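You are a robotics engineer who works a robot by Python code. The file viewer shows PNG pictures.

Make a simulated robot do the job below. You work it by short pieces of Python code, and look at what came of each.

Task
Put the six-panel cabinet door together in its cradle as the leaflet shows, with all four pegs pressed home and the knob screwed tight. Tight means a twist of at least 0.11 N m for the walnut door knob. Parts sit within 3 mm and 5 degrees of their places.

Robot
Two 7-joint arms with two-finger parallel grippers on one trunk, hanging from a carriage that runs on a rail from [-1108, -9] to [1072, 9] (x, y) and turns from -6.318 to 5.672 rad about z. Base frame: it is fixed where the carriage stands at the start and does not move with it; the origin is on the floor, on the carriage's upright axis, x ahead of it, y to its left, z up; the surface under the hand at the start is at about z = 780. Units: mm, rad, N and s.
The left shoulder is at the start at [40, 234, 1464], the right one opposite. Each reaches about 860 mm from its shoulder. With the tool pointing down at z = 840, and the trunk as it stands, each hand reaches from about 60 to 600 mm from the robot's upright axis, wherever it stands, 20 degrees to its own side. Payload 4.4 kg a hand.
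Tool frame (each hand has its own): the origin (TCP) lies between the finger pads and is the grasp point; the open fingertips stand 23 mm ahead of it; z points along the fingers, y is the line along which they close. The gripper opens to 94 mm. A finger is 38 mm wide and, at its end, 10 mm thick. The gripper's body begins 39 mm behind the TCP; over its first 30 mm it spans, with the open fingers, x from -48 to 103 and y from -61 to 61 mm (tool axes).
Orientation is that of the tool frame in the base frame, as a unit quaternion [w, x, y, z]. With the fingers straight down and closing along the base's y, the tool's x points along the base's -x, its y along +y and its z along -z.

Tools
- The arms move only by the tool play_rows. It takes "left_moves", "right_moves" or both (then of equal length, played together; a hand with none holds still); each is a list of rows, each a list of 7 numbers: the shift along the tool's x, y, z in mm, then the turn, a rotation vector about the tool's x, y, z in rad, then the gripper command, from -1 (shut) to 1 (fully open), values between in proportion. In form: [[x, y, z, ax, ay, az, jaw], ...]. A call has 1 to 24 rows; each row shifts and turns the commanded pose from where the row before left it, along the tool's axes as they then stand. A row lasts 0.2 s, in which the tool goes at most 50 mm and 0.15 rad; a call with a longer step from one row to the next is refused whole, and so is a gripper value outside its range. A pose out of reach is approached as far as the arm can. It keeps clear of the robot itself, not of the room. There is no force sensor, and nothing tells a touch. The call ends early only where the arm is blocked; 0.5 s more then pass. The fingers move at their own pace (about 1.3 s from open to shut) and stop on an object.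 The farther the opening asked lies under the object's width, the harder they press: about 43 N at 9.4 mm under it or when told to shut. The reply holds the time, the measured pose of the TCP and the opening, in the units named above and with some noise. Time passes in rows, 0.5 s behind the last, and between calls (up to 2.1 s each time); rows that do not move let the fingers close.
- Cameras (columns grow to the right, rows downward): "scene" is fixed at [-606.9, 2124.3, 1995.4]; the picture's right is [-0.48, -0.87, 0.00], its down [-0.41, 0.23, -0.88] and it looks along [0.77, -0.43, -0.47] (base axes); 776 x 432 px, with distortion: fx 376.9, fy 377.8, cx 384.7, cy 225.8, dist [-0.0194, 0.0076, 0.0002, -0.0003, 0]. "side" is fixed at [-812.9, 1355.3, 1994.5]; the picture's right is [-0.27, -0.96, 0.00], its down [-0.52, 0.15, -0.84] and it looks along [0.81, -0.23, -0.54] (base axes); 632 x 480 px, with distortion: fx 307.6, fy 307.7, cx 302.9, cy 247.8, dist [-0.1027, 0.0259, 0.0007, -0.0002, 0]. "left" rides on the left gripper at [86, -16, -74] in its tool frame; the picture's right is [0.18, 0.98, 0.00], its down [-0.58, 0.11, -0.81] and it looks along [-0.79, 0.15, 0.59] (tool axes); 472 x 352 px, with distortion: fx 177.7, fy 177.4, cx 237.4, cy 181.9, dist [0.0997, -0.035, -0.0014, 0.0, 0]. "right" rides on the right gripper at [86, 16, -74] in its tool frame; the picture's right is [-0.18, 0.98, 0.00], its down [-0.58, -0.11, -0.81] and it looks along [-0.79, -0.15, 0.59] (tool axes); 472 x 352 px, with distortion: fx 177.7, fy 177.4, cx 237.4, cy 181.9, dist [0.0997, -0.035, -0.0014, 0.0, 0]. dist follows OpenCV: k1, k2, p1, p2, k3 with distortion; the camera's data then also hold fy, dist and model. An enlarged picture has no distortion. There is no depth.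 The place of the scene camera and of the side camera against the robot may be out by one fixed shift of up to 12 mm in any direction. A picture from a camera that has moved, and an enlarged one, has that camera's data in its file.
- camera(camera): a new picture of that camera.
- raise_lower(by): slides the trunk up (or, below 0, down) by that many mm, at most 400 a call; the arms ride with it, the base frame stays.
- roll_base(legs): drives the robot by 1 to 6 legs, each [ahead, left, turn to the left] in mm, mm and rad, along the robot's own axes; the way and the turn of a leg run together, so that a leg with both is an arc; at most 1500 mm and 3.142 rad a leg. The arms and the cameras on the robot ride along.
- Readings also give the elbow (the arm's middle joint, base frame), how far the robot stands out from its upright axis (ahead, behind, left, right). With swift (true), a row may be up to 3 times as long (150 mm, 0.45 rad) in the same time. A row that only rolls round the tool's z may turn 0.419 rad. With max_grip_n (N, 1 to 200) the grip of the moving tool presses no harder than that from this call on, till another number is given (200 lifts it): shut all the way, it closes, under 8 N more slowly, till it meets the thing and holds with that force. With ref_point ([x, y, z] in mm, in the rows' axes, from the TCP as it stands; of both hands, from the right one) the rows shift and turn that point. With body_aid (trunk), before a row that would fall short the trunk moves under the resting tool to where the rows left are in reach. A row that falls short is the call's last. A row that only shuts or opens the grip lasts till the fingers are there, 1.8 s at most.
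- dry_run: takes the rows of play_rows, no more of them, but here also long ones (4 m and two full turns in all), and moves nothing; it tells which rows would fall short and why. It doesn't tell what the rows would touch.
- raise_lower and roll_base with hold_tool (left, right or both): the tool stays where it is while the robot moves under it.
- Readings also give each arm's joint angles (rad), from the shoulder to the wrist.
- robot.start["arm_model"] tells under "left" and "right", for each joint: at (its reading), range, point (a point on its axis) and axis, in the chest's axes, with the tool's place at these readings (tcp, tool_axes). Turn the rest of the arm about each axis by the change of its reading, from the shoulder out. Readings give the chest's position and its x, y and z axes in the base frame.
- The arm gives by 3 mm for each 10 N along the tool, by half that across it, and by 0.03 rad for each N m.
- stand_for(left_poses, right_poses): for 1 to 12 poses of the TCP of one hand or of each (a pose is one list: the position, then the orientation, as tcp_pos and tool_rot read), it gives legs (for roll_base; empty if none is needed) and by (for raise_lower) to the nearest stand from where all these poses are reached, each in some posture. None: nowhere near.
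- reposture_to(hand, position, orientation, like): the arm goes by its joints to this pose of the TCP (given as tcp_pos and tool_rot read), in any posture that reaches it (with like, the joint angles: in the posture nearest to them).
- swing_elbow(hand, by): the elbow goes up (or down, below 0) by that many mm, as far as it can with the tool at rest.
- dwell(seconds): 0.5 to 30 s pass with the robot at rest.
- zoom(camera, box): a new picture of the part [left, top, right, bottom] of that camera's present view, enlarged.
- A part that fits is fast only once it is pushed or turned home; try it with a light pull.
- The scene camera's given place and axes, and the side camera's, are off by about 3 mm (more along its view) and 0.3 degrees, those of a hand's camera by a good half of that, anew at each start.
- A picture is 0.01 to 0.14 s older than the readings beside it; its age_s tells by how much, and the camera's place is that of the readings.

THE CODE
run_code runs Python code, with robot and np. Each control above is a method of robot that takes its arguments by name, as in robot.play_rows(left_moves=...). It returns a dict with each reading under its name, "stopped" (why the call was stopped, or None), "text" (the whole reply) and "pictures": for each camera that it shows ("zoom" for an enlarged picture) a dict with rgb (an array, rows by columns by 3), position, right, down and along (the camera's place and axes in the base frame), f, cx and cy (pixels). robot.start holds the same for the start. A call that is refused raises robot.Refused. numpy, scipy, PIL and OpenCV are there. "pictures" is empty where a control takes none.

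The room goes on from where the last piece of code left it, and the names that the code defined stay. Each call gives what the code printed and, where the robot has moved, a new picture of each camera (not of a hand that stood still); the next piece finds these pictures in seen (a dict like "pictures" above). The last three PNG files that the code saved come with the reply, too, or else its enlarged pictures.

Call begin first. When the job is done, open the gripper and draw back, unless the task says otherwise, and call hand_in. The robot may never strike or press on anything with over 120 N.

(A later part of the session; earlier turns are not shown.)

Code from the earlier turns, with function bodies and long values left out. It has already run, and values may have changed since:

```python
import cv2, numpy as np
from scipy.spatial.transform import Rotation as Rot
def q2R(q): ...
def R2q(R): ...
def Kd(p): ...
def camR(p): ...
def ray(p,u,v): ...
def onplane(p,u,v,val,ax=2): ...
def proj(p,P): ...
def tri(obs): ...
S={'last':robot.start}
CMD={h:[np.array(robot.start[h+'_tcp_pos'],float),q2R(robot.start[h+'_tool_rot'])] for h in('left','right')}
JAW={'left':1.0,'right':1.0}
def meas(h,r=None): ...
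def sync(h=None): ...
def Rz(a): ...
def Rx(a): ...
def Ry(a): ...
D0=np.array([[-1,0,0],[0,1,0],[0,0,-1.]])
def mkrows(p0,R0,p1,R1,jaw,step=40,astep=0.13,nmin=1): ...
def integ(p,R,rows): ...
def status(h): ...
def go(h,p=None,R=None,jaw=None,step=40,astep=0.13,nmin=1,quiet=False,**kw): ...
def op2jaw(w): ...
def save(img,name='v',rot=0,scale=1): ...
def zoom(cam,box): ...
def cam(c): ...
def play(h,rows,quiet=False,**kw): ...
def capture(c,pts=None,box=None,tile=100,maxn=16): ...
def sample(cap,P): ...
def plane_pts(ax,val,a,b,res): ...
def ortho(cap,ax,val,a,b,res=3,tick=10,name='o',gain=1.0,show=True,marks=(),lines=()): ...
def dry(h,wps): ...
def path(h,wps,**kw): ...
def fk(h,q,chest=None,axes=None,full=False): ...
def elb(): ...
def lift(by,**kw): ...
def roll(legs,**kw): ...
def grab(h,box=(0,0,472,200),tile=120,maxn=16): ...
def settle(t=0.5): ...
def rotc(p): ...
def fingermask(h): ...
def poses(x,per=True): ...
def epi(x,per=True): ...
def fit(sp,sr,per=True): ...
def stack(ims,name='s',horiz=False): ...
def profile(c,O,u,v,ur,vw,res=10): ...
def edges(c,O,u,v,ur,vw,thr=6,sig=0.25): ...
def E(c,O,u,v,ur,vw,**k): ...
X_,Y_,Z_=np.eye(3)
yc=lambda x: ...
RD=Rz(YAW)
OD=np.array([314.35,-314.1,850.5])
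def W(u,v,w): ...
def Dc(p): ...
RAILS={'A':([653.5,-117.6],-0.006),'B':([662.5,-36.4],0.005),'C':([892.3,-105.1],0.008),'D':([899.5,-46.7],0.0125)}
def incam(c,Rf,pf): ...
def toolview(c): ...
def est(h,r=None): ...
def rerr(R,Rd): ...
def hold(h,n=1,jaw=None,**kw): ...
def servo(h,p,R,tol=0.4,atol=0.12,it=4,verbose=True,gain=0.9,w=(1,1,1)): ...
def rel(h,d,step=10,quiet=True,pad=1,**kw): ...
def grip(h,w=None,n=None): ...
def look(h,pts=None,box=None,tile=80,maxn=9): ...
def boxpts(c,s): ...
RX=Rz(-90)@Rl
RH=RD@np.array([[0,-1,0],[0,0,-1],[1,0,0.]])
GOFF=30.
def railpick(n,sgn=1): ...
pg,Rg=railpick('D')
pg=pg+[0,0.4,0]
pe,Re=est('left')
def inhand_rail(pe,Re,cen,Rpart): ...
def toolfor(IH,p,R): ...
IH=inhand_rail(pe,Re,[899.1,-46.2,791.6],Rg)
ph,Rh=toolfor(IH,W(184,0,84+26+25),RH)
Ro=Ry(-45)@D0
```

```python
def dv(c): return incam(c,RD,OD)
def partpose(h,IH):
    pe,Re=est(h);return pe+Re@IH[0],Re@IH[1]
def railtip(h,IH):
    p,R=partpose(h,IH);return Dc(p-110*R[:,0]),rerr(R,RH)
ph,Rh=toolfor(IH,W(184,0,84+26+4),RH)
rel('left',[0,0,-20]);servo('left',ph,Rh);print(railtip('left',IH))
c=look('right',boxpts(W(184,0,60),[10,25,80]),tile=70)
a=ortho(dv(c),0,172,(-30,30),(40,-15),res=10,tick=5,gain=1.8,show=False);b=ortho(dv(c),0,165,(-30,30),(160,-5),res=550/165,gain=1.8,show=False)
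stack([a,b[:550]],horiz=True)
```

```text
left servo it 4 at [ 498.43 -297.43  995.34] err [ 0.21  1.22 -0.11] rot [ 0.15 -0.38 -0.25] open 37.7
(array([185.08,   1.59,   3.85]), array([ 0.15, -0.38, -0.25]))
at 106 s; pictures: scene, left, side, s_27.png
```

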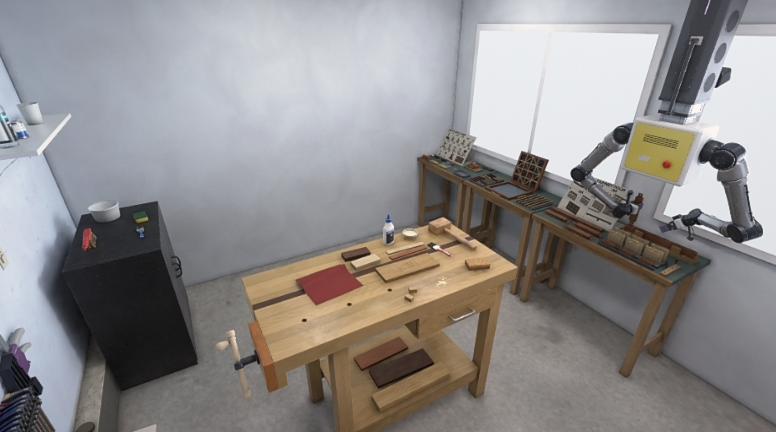

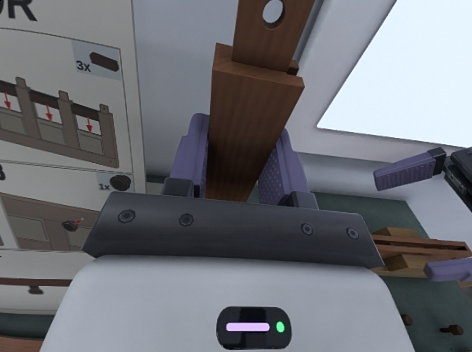

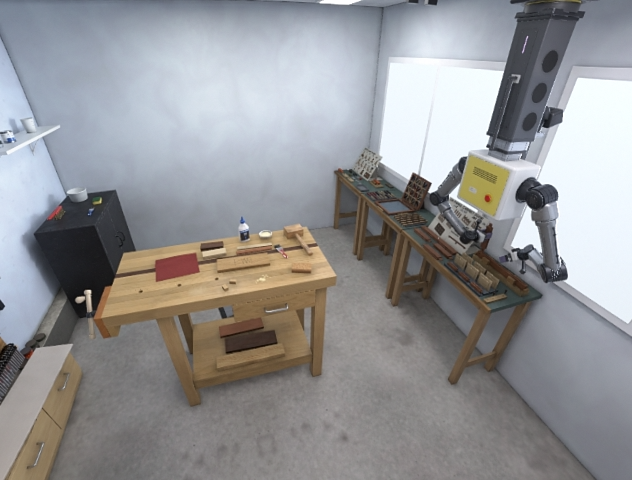

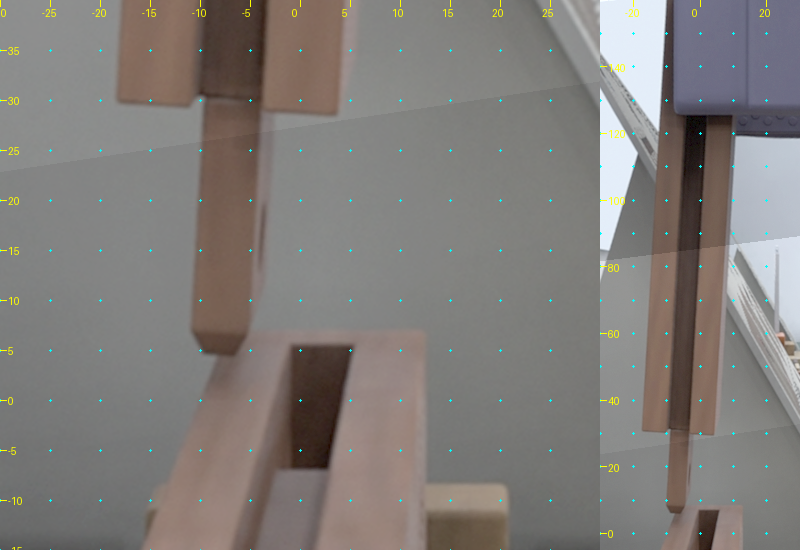

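```python
d=dv(c)
for w in (10,20,35,60,90,115): print(w,E(d,[165 if w>30 else 172,0,w],Y_,Z_,(-22,16),2,thr=5))
print('groove',E(d,[160,0,0],Y_,X_,(-14,14),6,thr=5))
print('tip w',E(d,[173.5,-8,0],Z_,Y_,(0,12),1,thr=3),'shoulder',E(d,[165,-14.5,0],Z_,Y_,(24,36),1,thr=5),E(d,[165,0,0],Z_,Y_,(24,36),1,thr=5))
print('cmd-est',CMD['left'][0]-est('left')[0],rerr(CMD['left'][1],est('left')[1]))
for k in range(3):
    hold('left',3);pe,Re=est('left');print(pe-ph,rerr(Re,Rh),S['last']['left_joint angles'])
```

```text
10 -10.85(-38) -4.87(31) -3.70(8)
20 -10.26(-43) -4.45(30) -3.20(23)
35 -17.44(-40) -11.76(-5) -9.62(-24) -4.03(-7) -3.01(59) 4.47(44) 5.68(-11)
60 -16.01(-46) -8.41(-33) -3.91(-5) -2.61(-7) -1.63(57) 5.92(49) 7.26(-34) 10.43(-5) 12.10(11) 13.94(22) 15.03(-7)
90 -14.34(-20) -6.80(-28) -0.90(-6) 0.05(39) 7.61(36) 8.90(78) 10.46(9)
115 -19.11(-116) -17.83(15) -16.66(-7) -15.59(-11) -14.45(42) -12.84(-95) -5.39(-27) 1.42(40) 9.09(33) 10.30(123)
groove -10.02(11) -6.75(5) -3.79(7) -2.68(-34) -1.11(-21) 4.26(103) 11.85(11) 12.83(-32)
tip w 0.84(-7) 2.38(5) 3.26(3) 4.14(-41) 5.03(4) 6.48(20) shoulder 26.20(12) 30.49(-49) 28.41(14) 29.67(-55)
cmd-est [-0.89 -2.24  0.12] [ 0.07  0.52 -0.01]
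[ 0.18  1.19 -0.1 ] [ 0.13 -0.34 -0.17] [0.103, 0.714, -1.426, 1.791, -1.454, -1.377, -1.1]
[ 0.15  1.19 -0.1 ] [ 0.1  -0.37 -0.2 ] [0.103, 0.714, -1.426, 1.791, -1.454, -1.377, -1.1]
[ 0.15  1.19 -0.1 ] [ 0.1  -0.37 -0.31] [0.103, 0.714, -1.426, 1.791, -1.454, -1.377, -1.1]
at 108 s; pictures: scene, left, side
```

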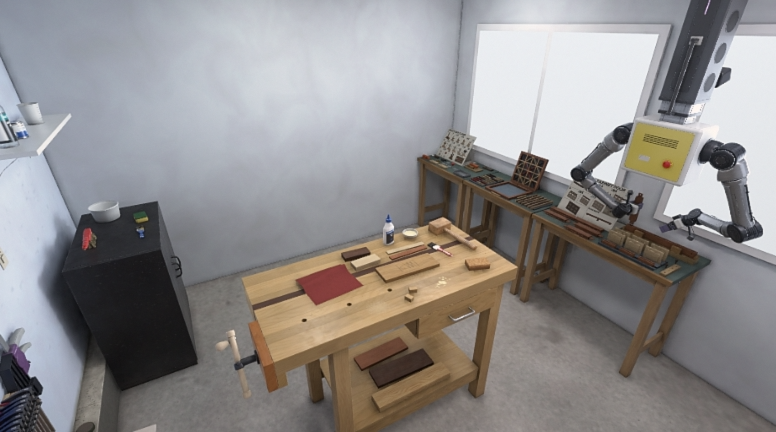

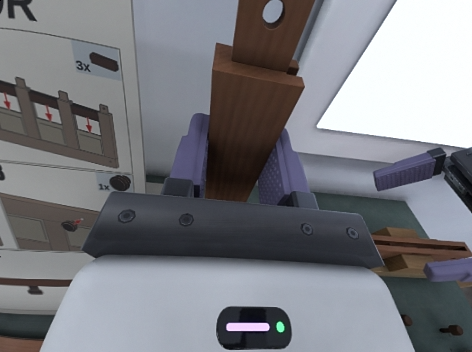

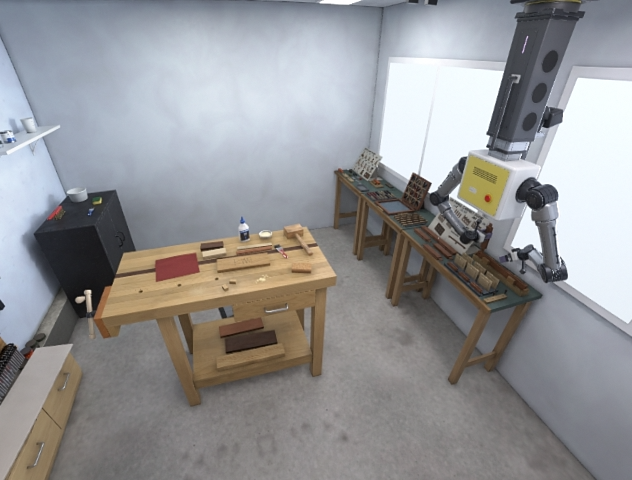

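```python
def servo(h,p,R,tol=0.4,atol=0.12,it=4,verbose=1,gain=0.9,w=(1,1,1),ref=None):
    p=np.array(p,float)
    for i in range(it+1):
        pe,Re=est(h);e=(pe-p)*w;a=rerr(Re,R)
        er=e if ref is None else (pe+Re@ref-p-R@ref)*w
        if verbose>1: print('   ',i,e,a,'ref',er)
        if (np.abs(er).max()<tol and np.abs(a).max()<atol) or i==it: break
        assert np.linalg.norm(e)<8 and np.linalg.norm(a)<3,(e,a)
        if ref is not None and np.abs(a).max()<atol: e=er;a=a*0
        rows=mkrows(*CMD[h],CMD[h][0]-gain*e,Rot.from_rotvec(-np.radians(a)*gain).as_matrix()@CMD[h][1],JAW[h])+[[0,0,0,0,0,0,JAW[h]]]
        if not play(h,rows,quiet=True): break
    if verbose: print(h,'servo it',i,'at',pe,'err',pe-p,'ref err',er,'rot',a,'open',S['last'][h+'_opening'])
    return er
def upd_rail(IH,v_c,slope,w_tip=None,h='left'):
    p,R=partpose(h,IH);pd=Dc(p);Rd=RD.T@R
    cur=Rd[1,0]/Rd[2,0];Rn=RD@Rx(-np.degrees(slope-cur))@Rd
    pd[1]=v_c(pd[2])
    if w_tip is not None: pd[2]=w_tip+110
    pe,Re=est(h);return Re.T@(W(*pd)-pe),Re.T@Rn
def goto(h,p,R,**k):
    """move by the difference between wanted and estimated pose"""
    pe,Re=est(h);return go(h,CMD[h][0]+np.array(p)-pe,R@Re.T@CMD[h][1],quiet=True,**k)
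IH=upd_rail(IH,lambda w:-7.3+0.0574*(w-35),0.0574);print(IH[0],np.degrees(Rot.from_matrix(IH[1]).as_rotvec()),railtip('left',IH))
ph,Rh=toolfor(IH,W(184,0,84+26+4),RH);TIP=IH[0]-110*IH[1][:,0]
goto('left',ph,Rh,nmin=3);servo('left',ph,Rh,verbose=2,ref=TIP,atol=0.3,it=6);print(railtip('left',IH))
def showrail(u,top=160):
    c=look('right',boxpts(W(u,0,60),[10,25,80]),tile=70);d=dv(c)
    a=ortho(d,0,u-12,(-30,30),(40,-15),res=10,tick=5,gain=1.8,show=False);b=ortho(d,0,u-19,(-30,30),(top,-5),res=550/(top+5),gain=1.8,show=False)
    stack([a,b[:550]],horiz=True)
    for w in (10,35,90): print(w,E(d,[u-19 if w>30 else u-12,0,w],Y_,Z_,(-22,16),2,thr=15))
    print('groove',E(d,[u-24,0,0],Y_,X_,(-14,14),6,thr=10));return d
d=showrail(184)
```

```text
[-31.05  -0.02  17.71] [0.02 3.05 0.02] (array([185.  ,  -9.08,   4.07]), array([-3.28, -0.41, -0.3 ]))
    0 [-1.25 -0.75  0.02] [0.09 0.16 0.14] ref [-1.62 -0.54 -0.01]
    1 [ 0.75 -0.49  0.31] [0.07 0.21 0.05] ref [ 0.25 -0.33  0.29]
left servo it 1 at [ 498.95 -296.99  996.76] err [ 0.75 -0.49  0.31] ref err [ 0.25 -0.33  0.29] rot [0.07 0.21 0.05] open 37.7
(array([184.24,  -0.33,   4.29]), array([0.07, 0.21, 0.05]))
10 -1.98(-48) 3.93(41)
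35 -10.06(-39) -2.40(-32) 4.39(59) 11.83(46) 12.71(-20)
90 -10.14(-19) -2.53(-36) 4.28(42) 11.84(34) 12.70(104)
groove -9.96(12) -2.58(-21) -0.50(-23) 4.33(109) 11.85(14) 12.91(-37)
at 110 s; pictures: scene, left, side, s_28.png
```

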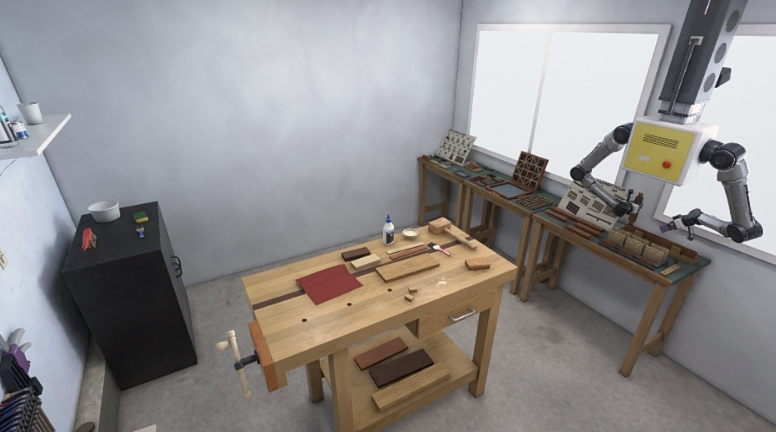

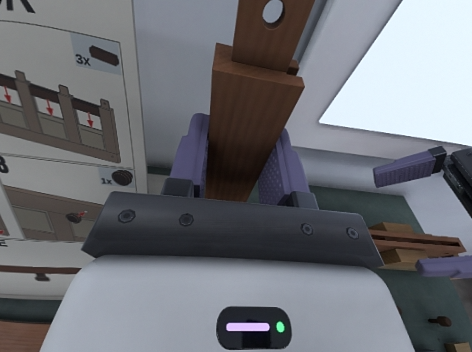

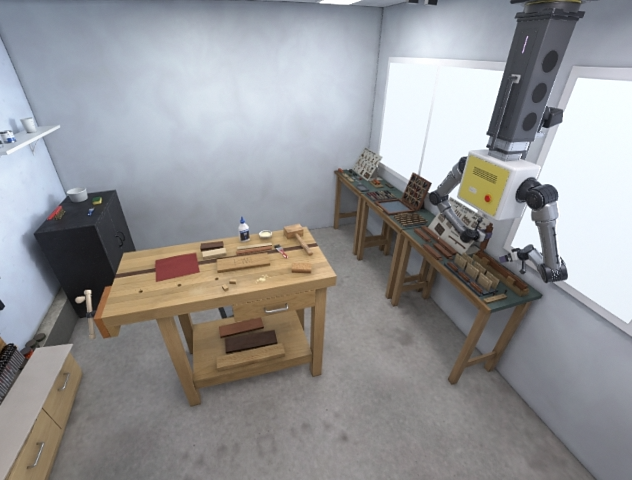

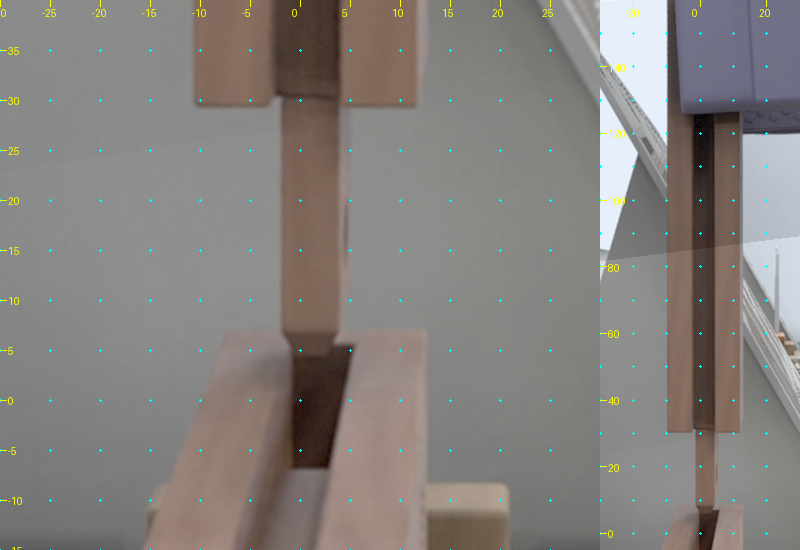

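```python
def descend(h,IH,total,step=5,lim=2.5,tipf=None,dirv=(0,0,-1)):
    dirv=np.array(dirv,float);b0=(CMD[h][0]-est(h)[0])@dirv;done=0
    while done<total-1e-6:
        s=min(step,total-done);done+=s
        if not rel(h,dirv*s,step=2.5): return False
        lag=(CMD[h][0]-est(h)[0])@dirv-b0
        print('  %.1f lag %.2f'%(done,lag),*(tipf or railtip)(h,IH))
        if lag>lim: return False
    return True
ok=descend('left',IH,28,step=4)
d=showrail(184)
```

```text
4.0 lag 0.70 [184.99   0.17   0.99] [0.09 0.15 0.07]
  8.0 lag 1.43 [184.08   0.35  -2.28] [0.06 0.13 0.17]
  12.0 lag 5.27 [184.31   0.34  -2.44] [0.04 0.01 0.17]
10 -2.06(-46) 3.69(31) 4.81(31)
35 -10.08(-40) -2.47(-35) 4.34(57) 11.83(46) 12.83(-22)
90 -2.57(-36) 4.26(39) 11.84(31) 12.73(96)
groove -9.95(12) -2.55(-26) -1.23(-19) -0.11(-17) 4.33(101) 11.79(14) 12.89(-34)
at 112 s; pictures: scene, left, side, s_29.png
```

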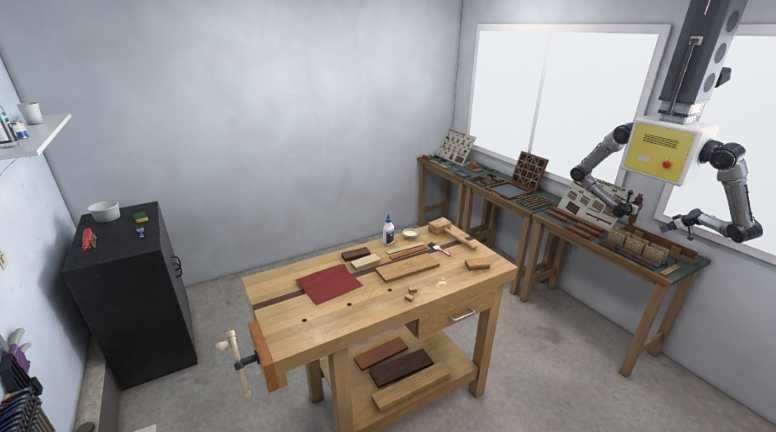

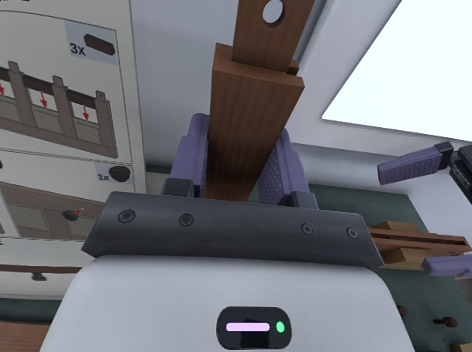

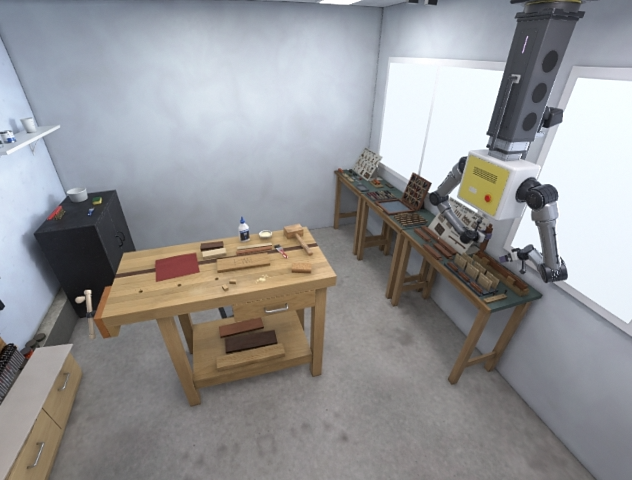

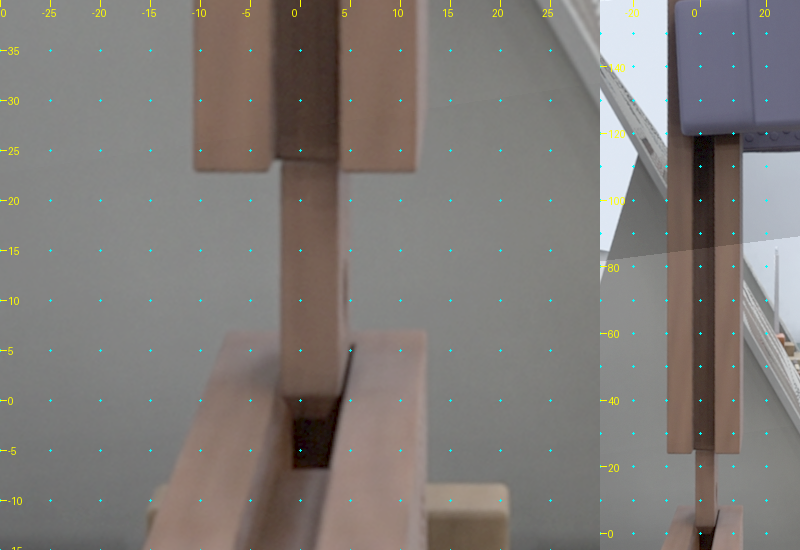

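```python
rel('left',[0,0,6.0]);print(railtip('left',IH))
rel('left',[-1.0,-0.2,0]);print(railtip('left',IH))
ok=descend('left',IH,12,step=2,lim=2.5)
```

```text
(array([183.46,   0.66,  -0.67]), array([ 0.16,  0.21, -0.01]))
(array([182.31,   0.49,  -0.5 ]), array([ 0.13,  0.18, -0.  ]))
  2.0 lag -0.88 [182.95   0.95  -3.37] [0.12 0.16 0.13]
  4.0 lag -0.96 [182.79   0.16  -5.43] [0.03 0.16 0.12]
  6.0 lag -0.33 [182.81   0.07  -6.8 ] [0.   0.18 0.08]
  8.0 lag -0.66 [182.89   0.1   -9.13] [0.03 0.08 0.16]
  10.0 lag 1.26 [183.01   0.65  -9.22] [0.07 0.19 0.13]
  12.0 lag 3.02 [183.41   0.45  -9.46] [0.07 0.3  0.09]
at 117 s; pictures: scene, left, side
```

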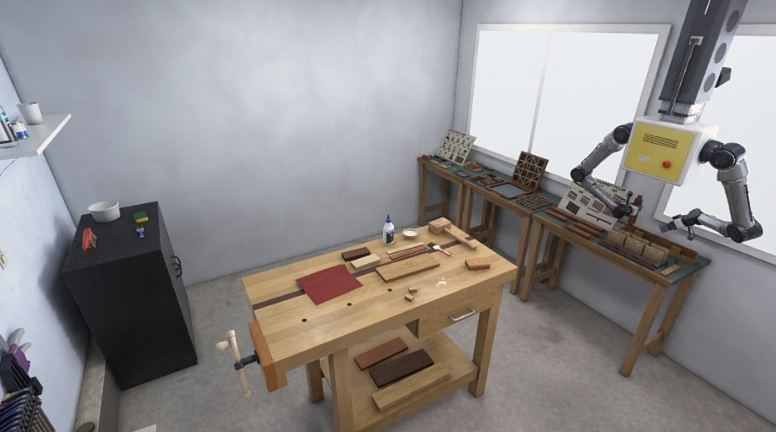

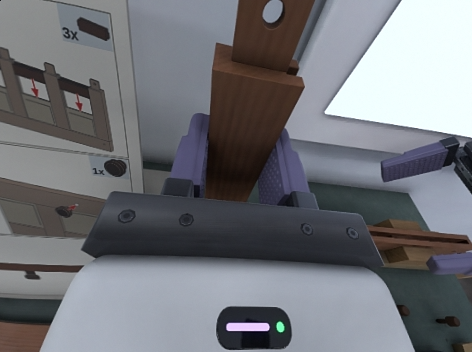

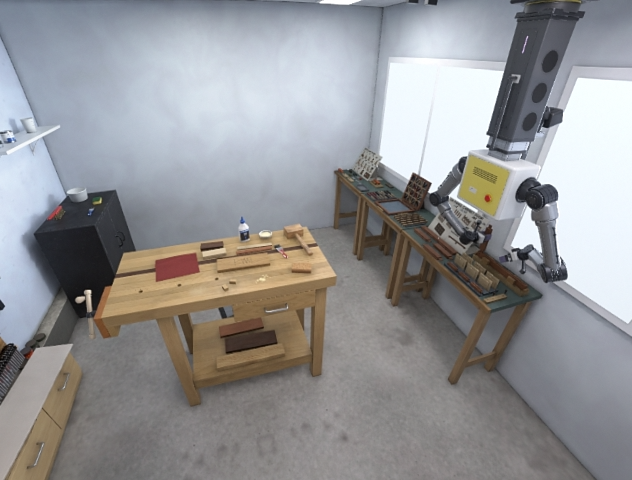

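```python
rel('left',[0,0,4.0]);print(railtip('left',IH))
rel('left',[1.6,0,0]);print(railtip('left',IH))
ok=descend('left',IH,16,step=2,lim=2.5)
```

```text
(array([183.58,   0.69,  -9.48]), array([ 0.21,  0.23, -0.  ]))
(array([183.88,   0.01,  -9.72]), array([0.05, 0.23, 0.1 ]))
  2.0 lag 0.42 [183.84  -0.27 -11.29] [0.04 0.28 0.12]
  4.0 lag 0.36 [183.99  -0.57 -13.36] [0.04 0.22 0.1 ]
  6.0 lag 0.22 [184.58   0.85 -15.5 ] [ 0.04  0.26 -0.02]
  8.0 lag 0.50 [183.89   0.68 -17.21] [0.03 0.31 0.1 ]
  10.0 lag -0.43 [184.6    0.42 -20.16] [ 0.1   0.37 -0.02]
  12.0 lag -0.45 [185.05   0.14 -22.19] [0.11 0.12 0.04]
  14.0 lag 0.20 [184.76  -0.51 -23.53] [0.09 0.18 0.14]
  16.0 lag 0.15 [184.06   0.5  -25.58] [0.07 0.21 0.1 ]
at 122 s; pictures: scene, left, side
```

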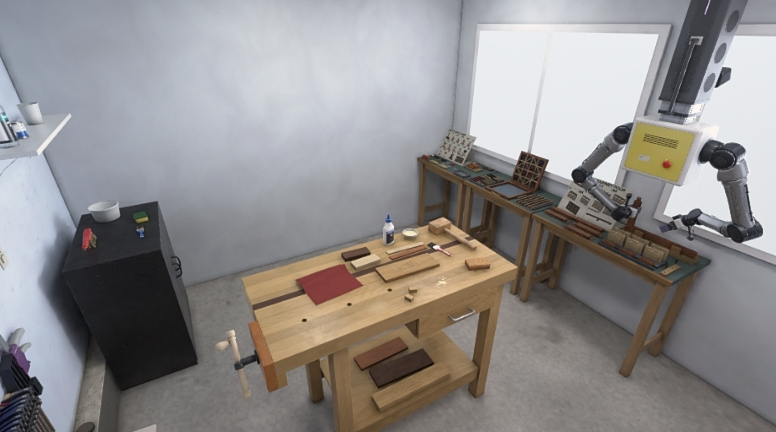

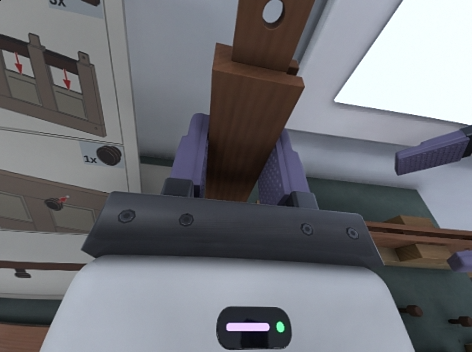

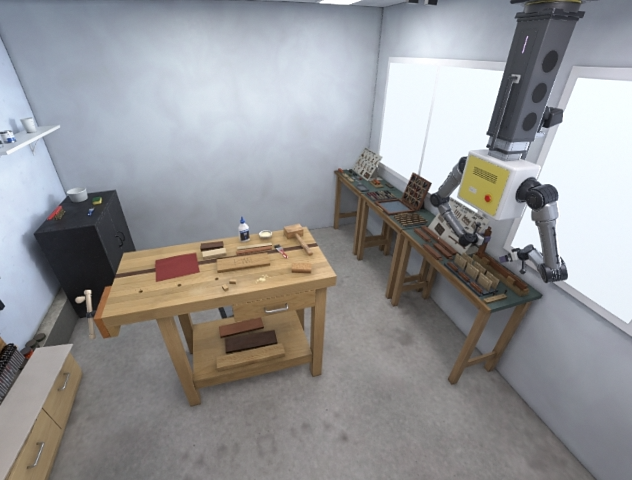

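```python
ok=descend('left',IH,4,step=2,lim=3.5)
rel('left',[0,0,2.5]);print(railtip('left',IH))
d=showrail(184)
```

```text
2.0 lag 1.64 [183.86   0.17 -25.92] [0.01 0.02 0.11]
  4.0 lag 3.56 [183.71   0.74 -26.  ] [-0.02  0.06  0.13]
(array([184.32,   0.5 , -26.04]), array([0.02, 0.03, 0.14]))
10 -10.41(-50) -2.29(-28) 4.31(53) 11.90(52) 12.88(-15)
35 -9.66(-39) -2.06(-33) 4.71(58) 12.20(47) 13.15(-24)
90 -9.61(-23) -2.19(-22) 4.64(33) 13.09(112)
groove -10.04(-13) -2.63(-29) -1.09(-13) 4.25(77) 9.05(10) 11.76(22) 12.86(-37)
at 124 s; pictures: scene, left, side, s_30.png
```

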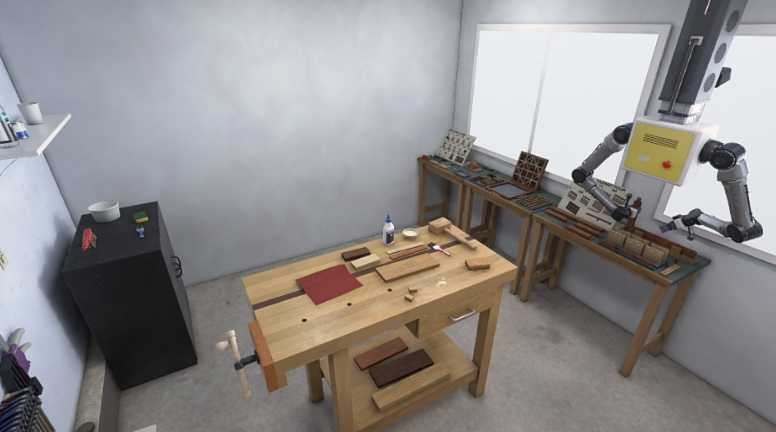

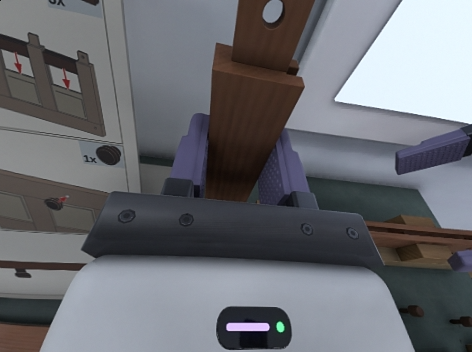

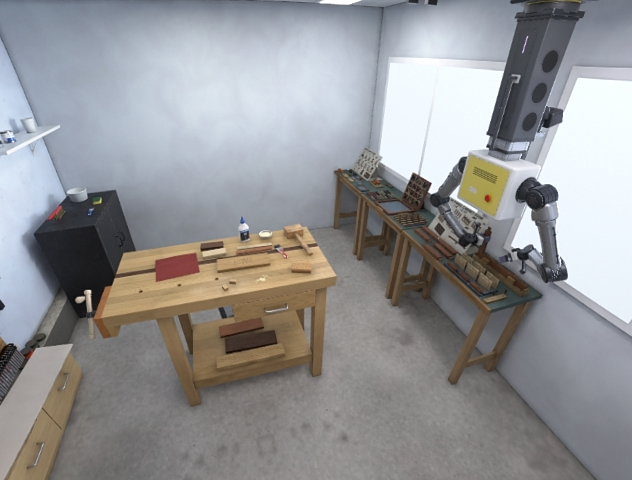

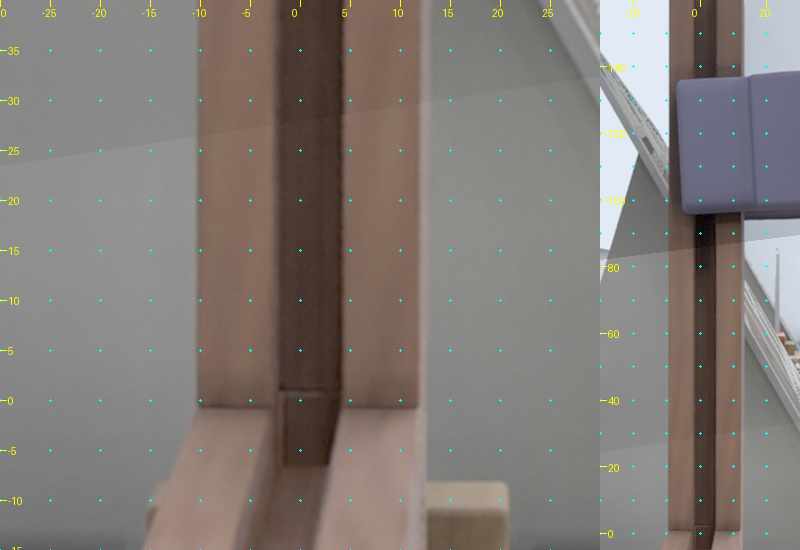

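```python
grip('left',56)
rel('left',[0,45,0],step=15);rel('left',[0,30,30],step=30)
path('right',[([200,-230,980],Rz(10)@Ry(-50)@D0)])
pe,Re=est('left')
c=look('right',boxpts(pe+[0,80,0],[30,150,130]),tile=120)
_=ortho(incam(c,Re,pe),1,0,(-130,150),(-260,50),res=3.5,gain=1.5)
```

```text
left opening 55.7
right t 128.2 p [ 200.6 -230.4  980.7] err [ 0.6 -0.4  0.7] rot err(deg) [-0.04  0.   -0.14] open 93.9 J [ 0.09  0.82 -1.03  1.98  1.3  -0.75 -1.16] stop None
at 128 s; pictures: scene, right, left, side, o_31.png
```

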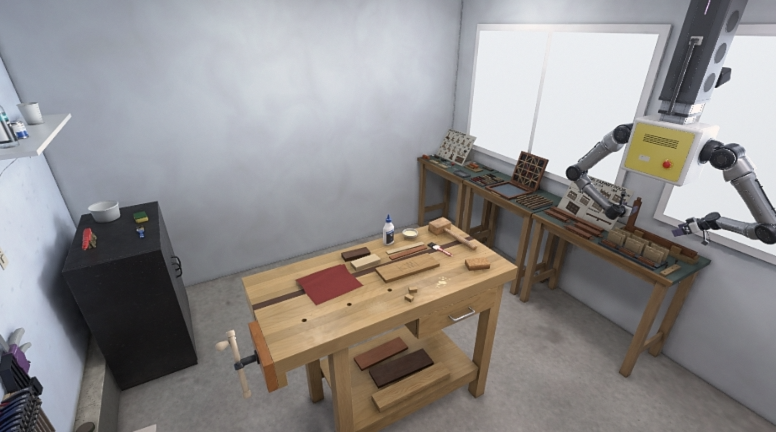

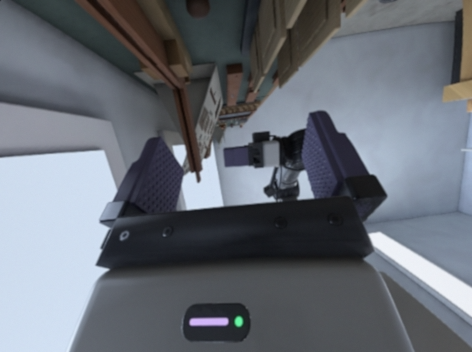

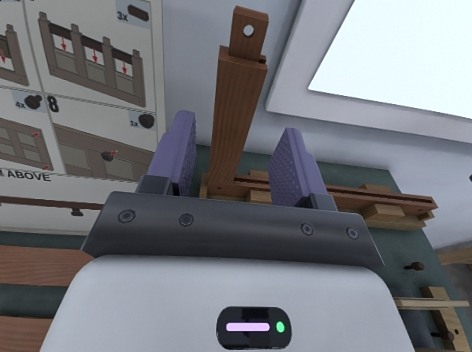

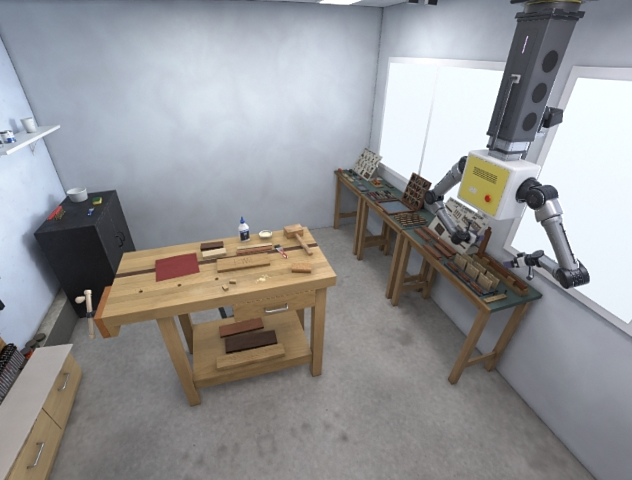

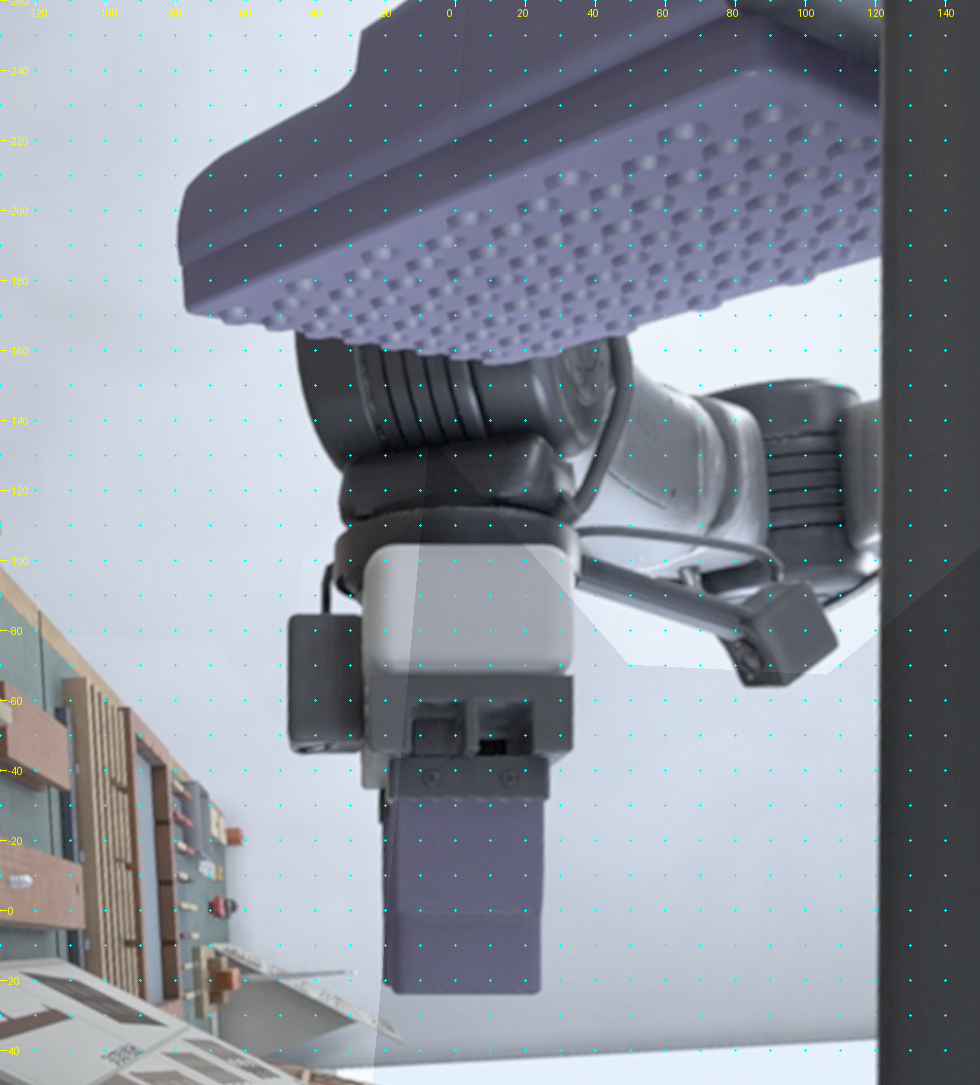

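```python
def pick_rail(n,sgn=1,goff=15.,op=50):
    global GOFF
    GOFF=goff;pg,Rg=railpick(n,sgn);JAW['left']=op2jaw(op)
    if not path('left',[(pg+[0,0,120],Rg),(pg+[0,0,50],Rg)],quiet=True): return
    servo('left',pg+[0,0,50],Rg,tol=0.8,atol=0.3,it=2)
    c=look('left',boxpts([RAILS[n][0][0],pg[1],802],[95,40,0]));cx,cy=RAILS[n][0]
    print('ends',E(c,[0,cy,802.6],X_,Y_,(cx-90,cx-78),8,thr=10),'|',E(c,[0,cy,802.6],X_,Y_,(cx+78,cx+90),8,thr=10),'expect',cx-84,cx+84)
    print('sides',E(c,[cx+sgn*50,0,802.6],Y_,X_,(cy-25,cy+25),8,thr=15),'expect',cy-19+sgn*50*RAILS[n][1],cy+19+sgn*50*RAILS[n][1])
    return pg,Rg
def grasp_rail(n,pg,Rg):
    rel('left',[0,0,-24],step=12);servo('left',pg+[0,0,26],Rg,it=2,tol=0.8,atol=0.3)
    rel('left',[0,0,-24],step=8);servo('left',pg,Rg,it=2,tol=0.7,atol=0.3)
    grip('left');pe,Re=est('left');IH=inhand_rail(pe,Re,[RAILS[n][0][0]-0.3,RAILS[n][0][1],791.6],Rg)
    p1=cam('left');rel('left',[0,0,60],step=10);p2=cam('left');save(np.hstack([p1['rgb'],p2['rgb']]));return IH
path('left',[([600,-170,1040],RH),([720,-80,1020],Rz(-90)@RX)],quiet=True)
pg,Rg=pick_rail('C')
```

```text
left servo it 2 at [ 906.92 -105.9   854.46] err [-0.38 -0.92 -1.04] ref err [-0.38 -0.92 -1.04] rot [0.09 0.18 0.02] open 50.2
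ends 806.57(10) | 971.03(-34) expect 808.3 976.3
sides -122.69(35) -85.01(-44) expect -123.69999999999999 -85.69999999999999
at 137 s; pictures: scene, left, side, 559_zoom.png, 560_zoom.png, 561_zoom.png
```

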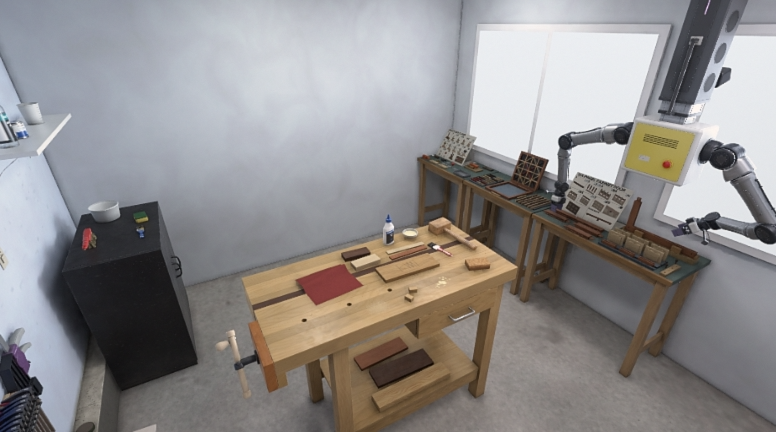

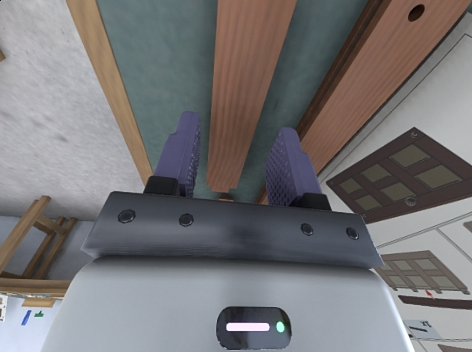

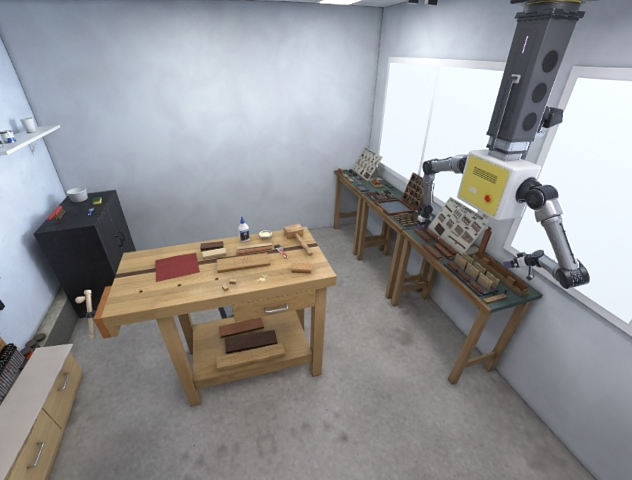

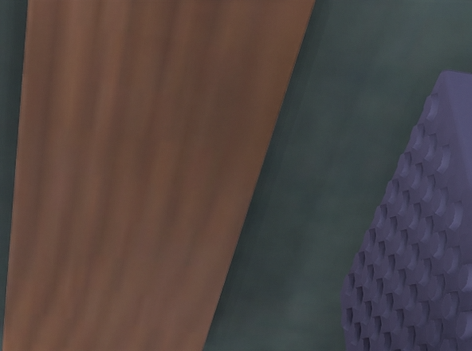

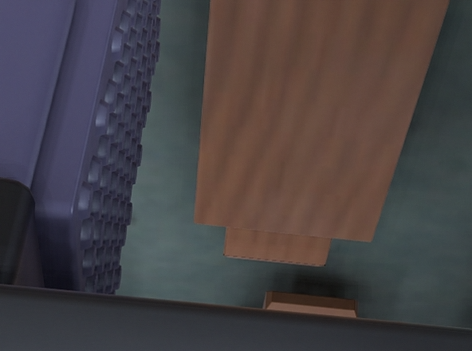

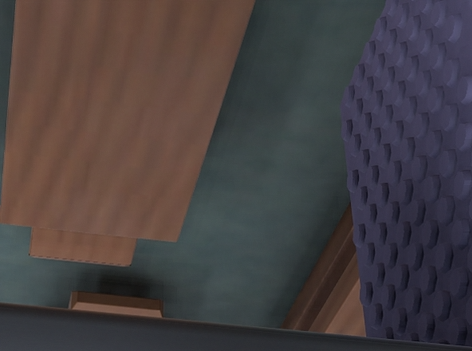

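```python
pg=pg+[0,0.8,0];RAILS['C']=([891.7,-104.3],0.008)
IH=grasp_rail('C',pg,Rg);print(IH[0])
def carry(u,IH,Rg,pg):
    ph,Rh=toolfor(IH,W(u,0,84+26+12),RH)
    if not path('left',[(pg+[0,0,150],Rg),([720,-80,1020],Rz(-90)@RX),([600,-170,1060],RH),([ph[0],-190,1060],RH),(ph+[0,0,30],Rh),(ph,Rh)],quiet=True): return
    servo('left',ph,Rh,tol=0.8,atol=0.3,it=2);elb()
U=61.35
path('right',[([170,-315,935],Ro)],quiet=True)
carry(U,IH,Rg,pg)
def meas_rail(u,IH,show=True):
    c=look('right',boxpts(W(u,0,60),[10,25,70]),tile=70);d=dv(c);wt=railtip('left',IH)[0][2]
    if show: stack([ortho(d,0,u-12,(-30,30),(50,-15),res=8,tick=5,gain=1.8,show=False),ortho(d,0,u-19,(-30,30),(160,-5),res=520/165,gain=1.8,show=False)[:520]],horiz=True)
    def pair(es,wd,sg=(-1,1)):
        best=None
        for a,ma in es:
            for b,mb in es:
                if abs(b-a-wd)<0.7 and ma*sg[0]>0 and mb*sg[1]>0 and(best is None or abs(ma)+abs(mb)>best[1]): best=((a+b)/2,abs(ma)+abs(mb))
        return None if best is None else best[0]
    ws=wt+np.array([32,45,60,75,90,100]);vs=[pair(edges(d,[u-19,0,w],Y_,Z_,(-22,18),2,thr=8),6.85) for w in ws]
    g=pair(edges(d,[u-26,0,0],Y_,X_,(-8,8),6,thr=5),6.9);ok=[v is not None for v in vs]
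    k=np.polyfit(ws[ok],[v for v in vs if v is not None],1);print('rail v',[None if v is None else round(v,2) for v in vs],'groove',g,'slope deg',np.degrees(k[0]),'tip v',np.polyval(k,wt)-(g or 0))
    return k,g,d
k,g,d=meas_rail(U,IH)
```

```text
left servo it 2 at [ 907.33 -104.71  832.05] err [ 0.03 -0.53  0.55] ref err [ 0.03 -0.53  0.55] rot [0.11 0.21 0.  ] open 50.2
left servo it 2 at [ 907.76 -104.18  805.88] err [ 0.46 -0.    0.38] ref err [ 0.46 -0.    0.38] rot [ 0.1   0.19 -0.03] open 50.2
left opening 37.6
[-16.97   0.    14.1 ]
left servo it 2 at [ 375.69 -299.1   989.72] err [0.11 0.41 0.22] ref err [0.11 0.41 0.22] rot [0.18 0.03 0.13] open 37.6
elbows [670.0, -90.4, 1117.9] [-160.8, -109.5, 1184.0] out [378.0, 94.0, 426.0, 555.0] chest [310.6, 2.4, 1469.4] trunk [-686.0, 84.0]
rail v [np.float64(0.99), np.float64(0.86), np.float64(0.81), np.float64(0.76), np.float64(0.71), np.float64(0.65)] groove 0.405 slope deg -0.25799756530745543 tip v 0.6941947674418603
at 156 s; pictures: scene, right, left, side, v_32.png, s_33.png
```

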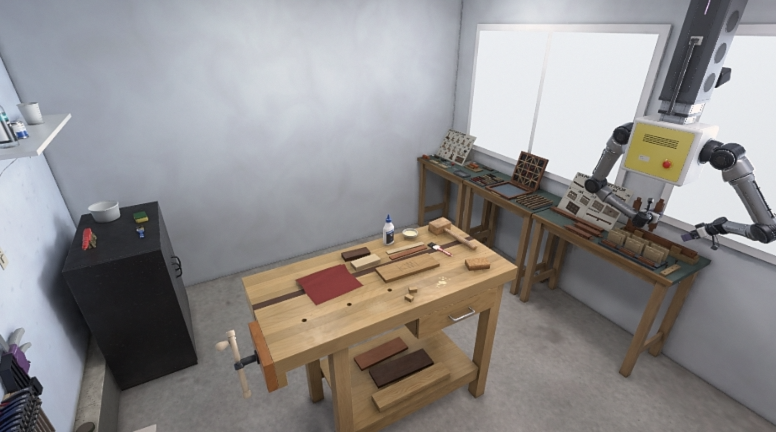

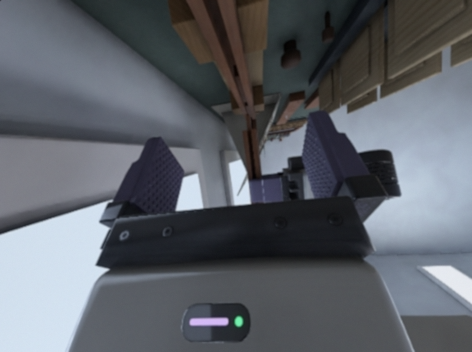

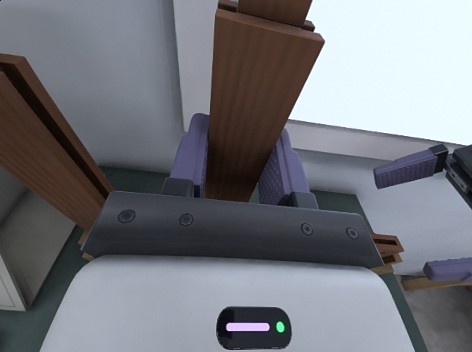

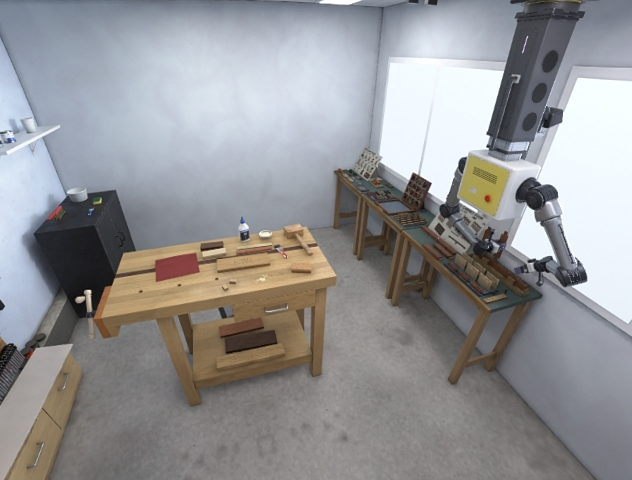

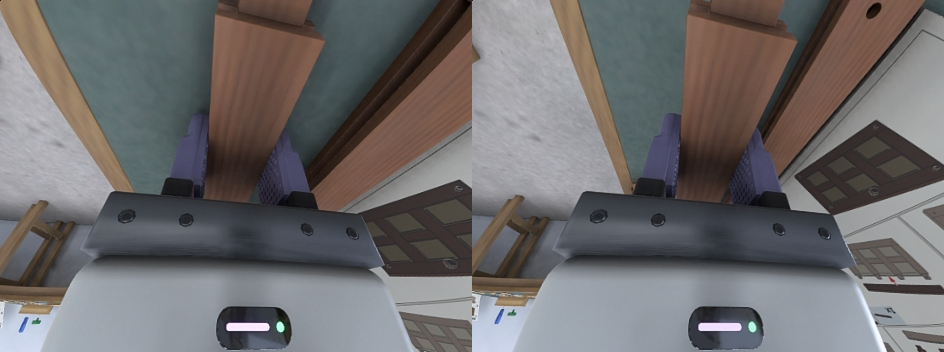

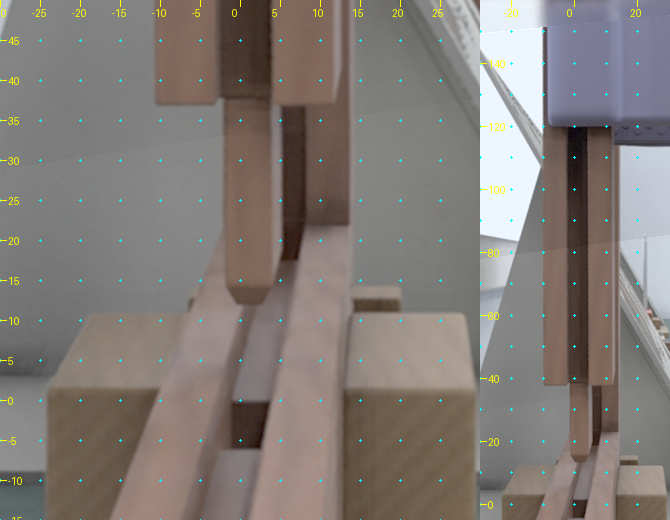

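```python
def work_in(h,depthf,goal,dirv=(0,0,-1),e1=X_,e2=Y_,step=2.0,lim=1.8,amp=1.3,maxw=4,press=2.5,info=None,fast=6):
    """depthf() rises towards goal along dirv"""
    dirv=np.array(dirv,float);lagf=lambda:(CMD[h][0]-est(h)[0])@dirv
    b0=None;nw=0
    for it in range(60):
        rem=goal-depthf()
        if not rel(h,dirv*step,step=2.5): return False
        if b0 is None: b0=lagf()
        lag=lagf()-b0;dp=depthf();print('  d %.1f lag %.1f'%(dp,lag),'' if info is None else info())
        if lag>lim:
            if dp>goal-1.3:
                if press>lag: rel(h,dirv*(press-lag));print('  pressed',round(depthf(),2),round(lagf()-b0,2))
                rel(h,-dirv*(max(press,lag)-0.7));return True
            if nw>=maxw: rel(h,-dirv*lag);return False
            nw+=1;rel(h,-dirv*(lag-1.2));cur=np.zeros(3);d0=depthf();A=amp*(1+0.3*(nw-1));freed=False
            for off in (e1,-e1,e2,-e2,e1+e2,-e1-e2,e1-e2,e2-e1):
                rel(h,off*A-cur,step=1.0);cur=off*A;rel(h,dirv*0.8);dd=depthf()-d0
                print('     wiggle',np.round(cur,1),'gain %.1f'%dd)
                if dd>0.9: freed=True;break
                rel(h,-dirv*0.8)
            if freed: rel(h,dirv*1.0);rel(h,-cur*0.5)
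            else: rel(h,-cur)
        if depthf()>goal+3: return False
    return False
def seat_rail(u,IH,k,g):
    IH=upd_rail(IH,lambda w:np.polyval(k,w)-g,k[0]);TIP=IH[0]-110*IH[1][:,0]
    ph,Rh=toolfor(IH,W(u,0,84+26+3),RH);goto('left',ph,Rh,step=4);servo('left',ph,Rh,ref=TIP,atol=0.3,tol=0.4,it=4)
    ok=work_in('left',lambda:-railtip('left',IH)[0][2],26,info=lambda:railtip('left',IH)[0][:2]);print('seated',ok,railtip('left',IH));return IH,ok
IH,ok=seat_rail(U,IH,k,g)
d=showrail(U)
```

```text
left servo it 4 at [ 376.69 -299.23  979.99] err [ 1.11 -0.   -0.49] ref err [ 1.08 -0.3  -0.45] rot [-0.14  0.03  0.12] open 37.6
  d 0.0 lag 0.0 [62.69  0.45]
  d 1.5 lag 0.5 [60.64 -0.44]
  d 3.7 lag 0.3 [61.23  0.34]
  d 5.9 lag 0.1 [61.79 -0.25]
  d 8.0 lag -0.0 [62.28  0.63]
  d 9.6 lag 0.4 [61.87  0.21]
  d 11.6 lag 0.4 [61.12  0.68]
  d 13.8 lag 0.1 [61.51  0.24]
  d 15.0 lag 1.0 [61.45  0.08]
  d 18.1 lag -0.1 [61.63  0.28]
  d 19.7 lag 0.3 [60.85  0.57]
  d 22.2 lag -0.1 [61.65  0.18]
  d 23.9 lag 0.1 [61.68  0.89]
  d 24.4 lag 1.6 [61.51  0.21]
  d 24.8 lag 3.2 [61.22  0.93]
seated True (array([ 61.26,   1.11, -25.03]), array([ 0.01,  0.  , -0.02]))
10 -10.75(-33) -2.70(-32) 3.94(58) 11.61(36)
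35 -10.04(-37) -2.43(-35) 4.31(63) 11.82(39) 12.69(-57) 13.61(64)
90 -16.24(-119) -9.79(-39) -8.27(65)
groove -10.81(59) -3.28(-36) -1.33(-17) 3.70(89) 12.48(-46)
at 168 s; pictures: scene, left, side, s_34.png
```

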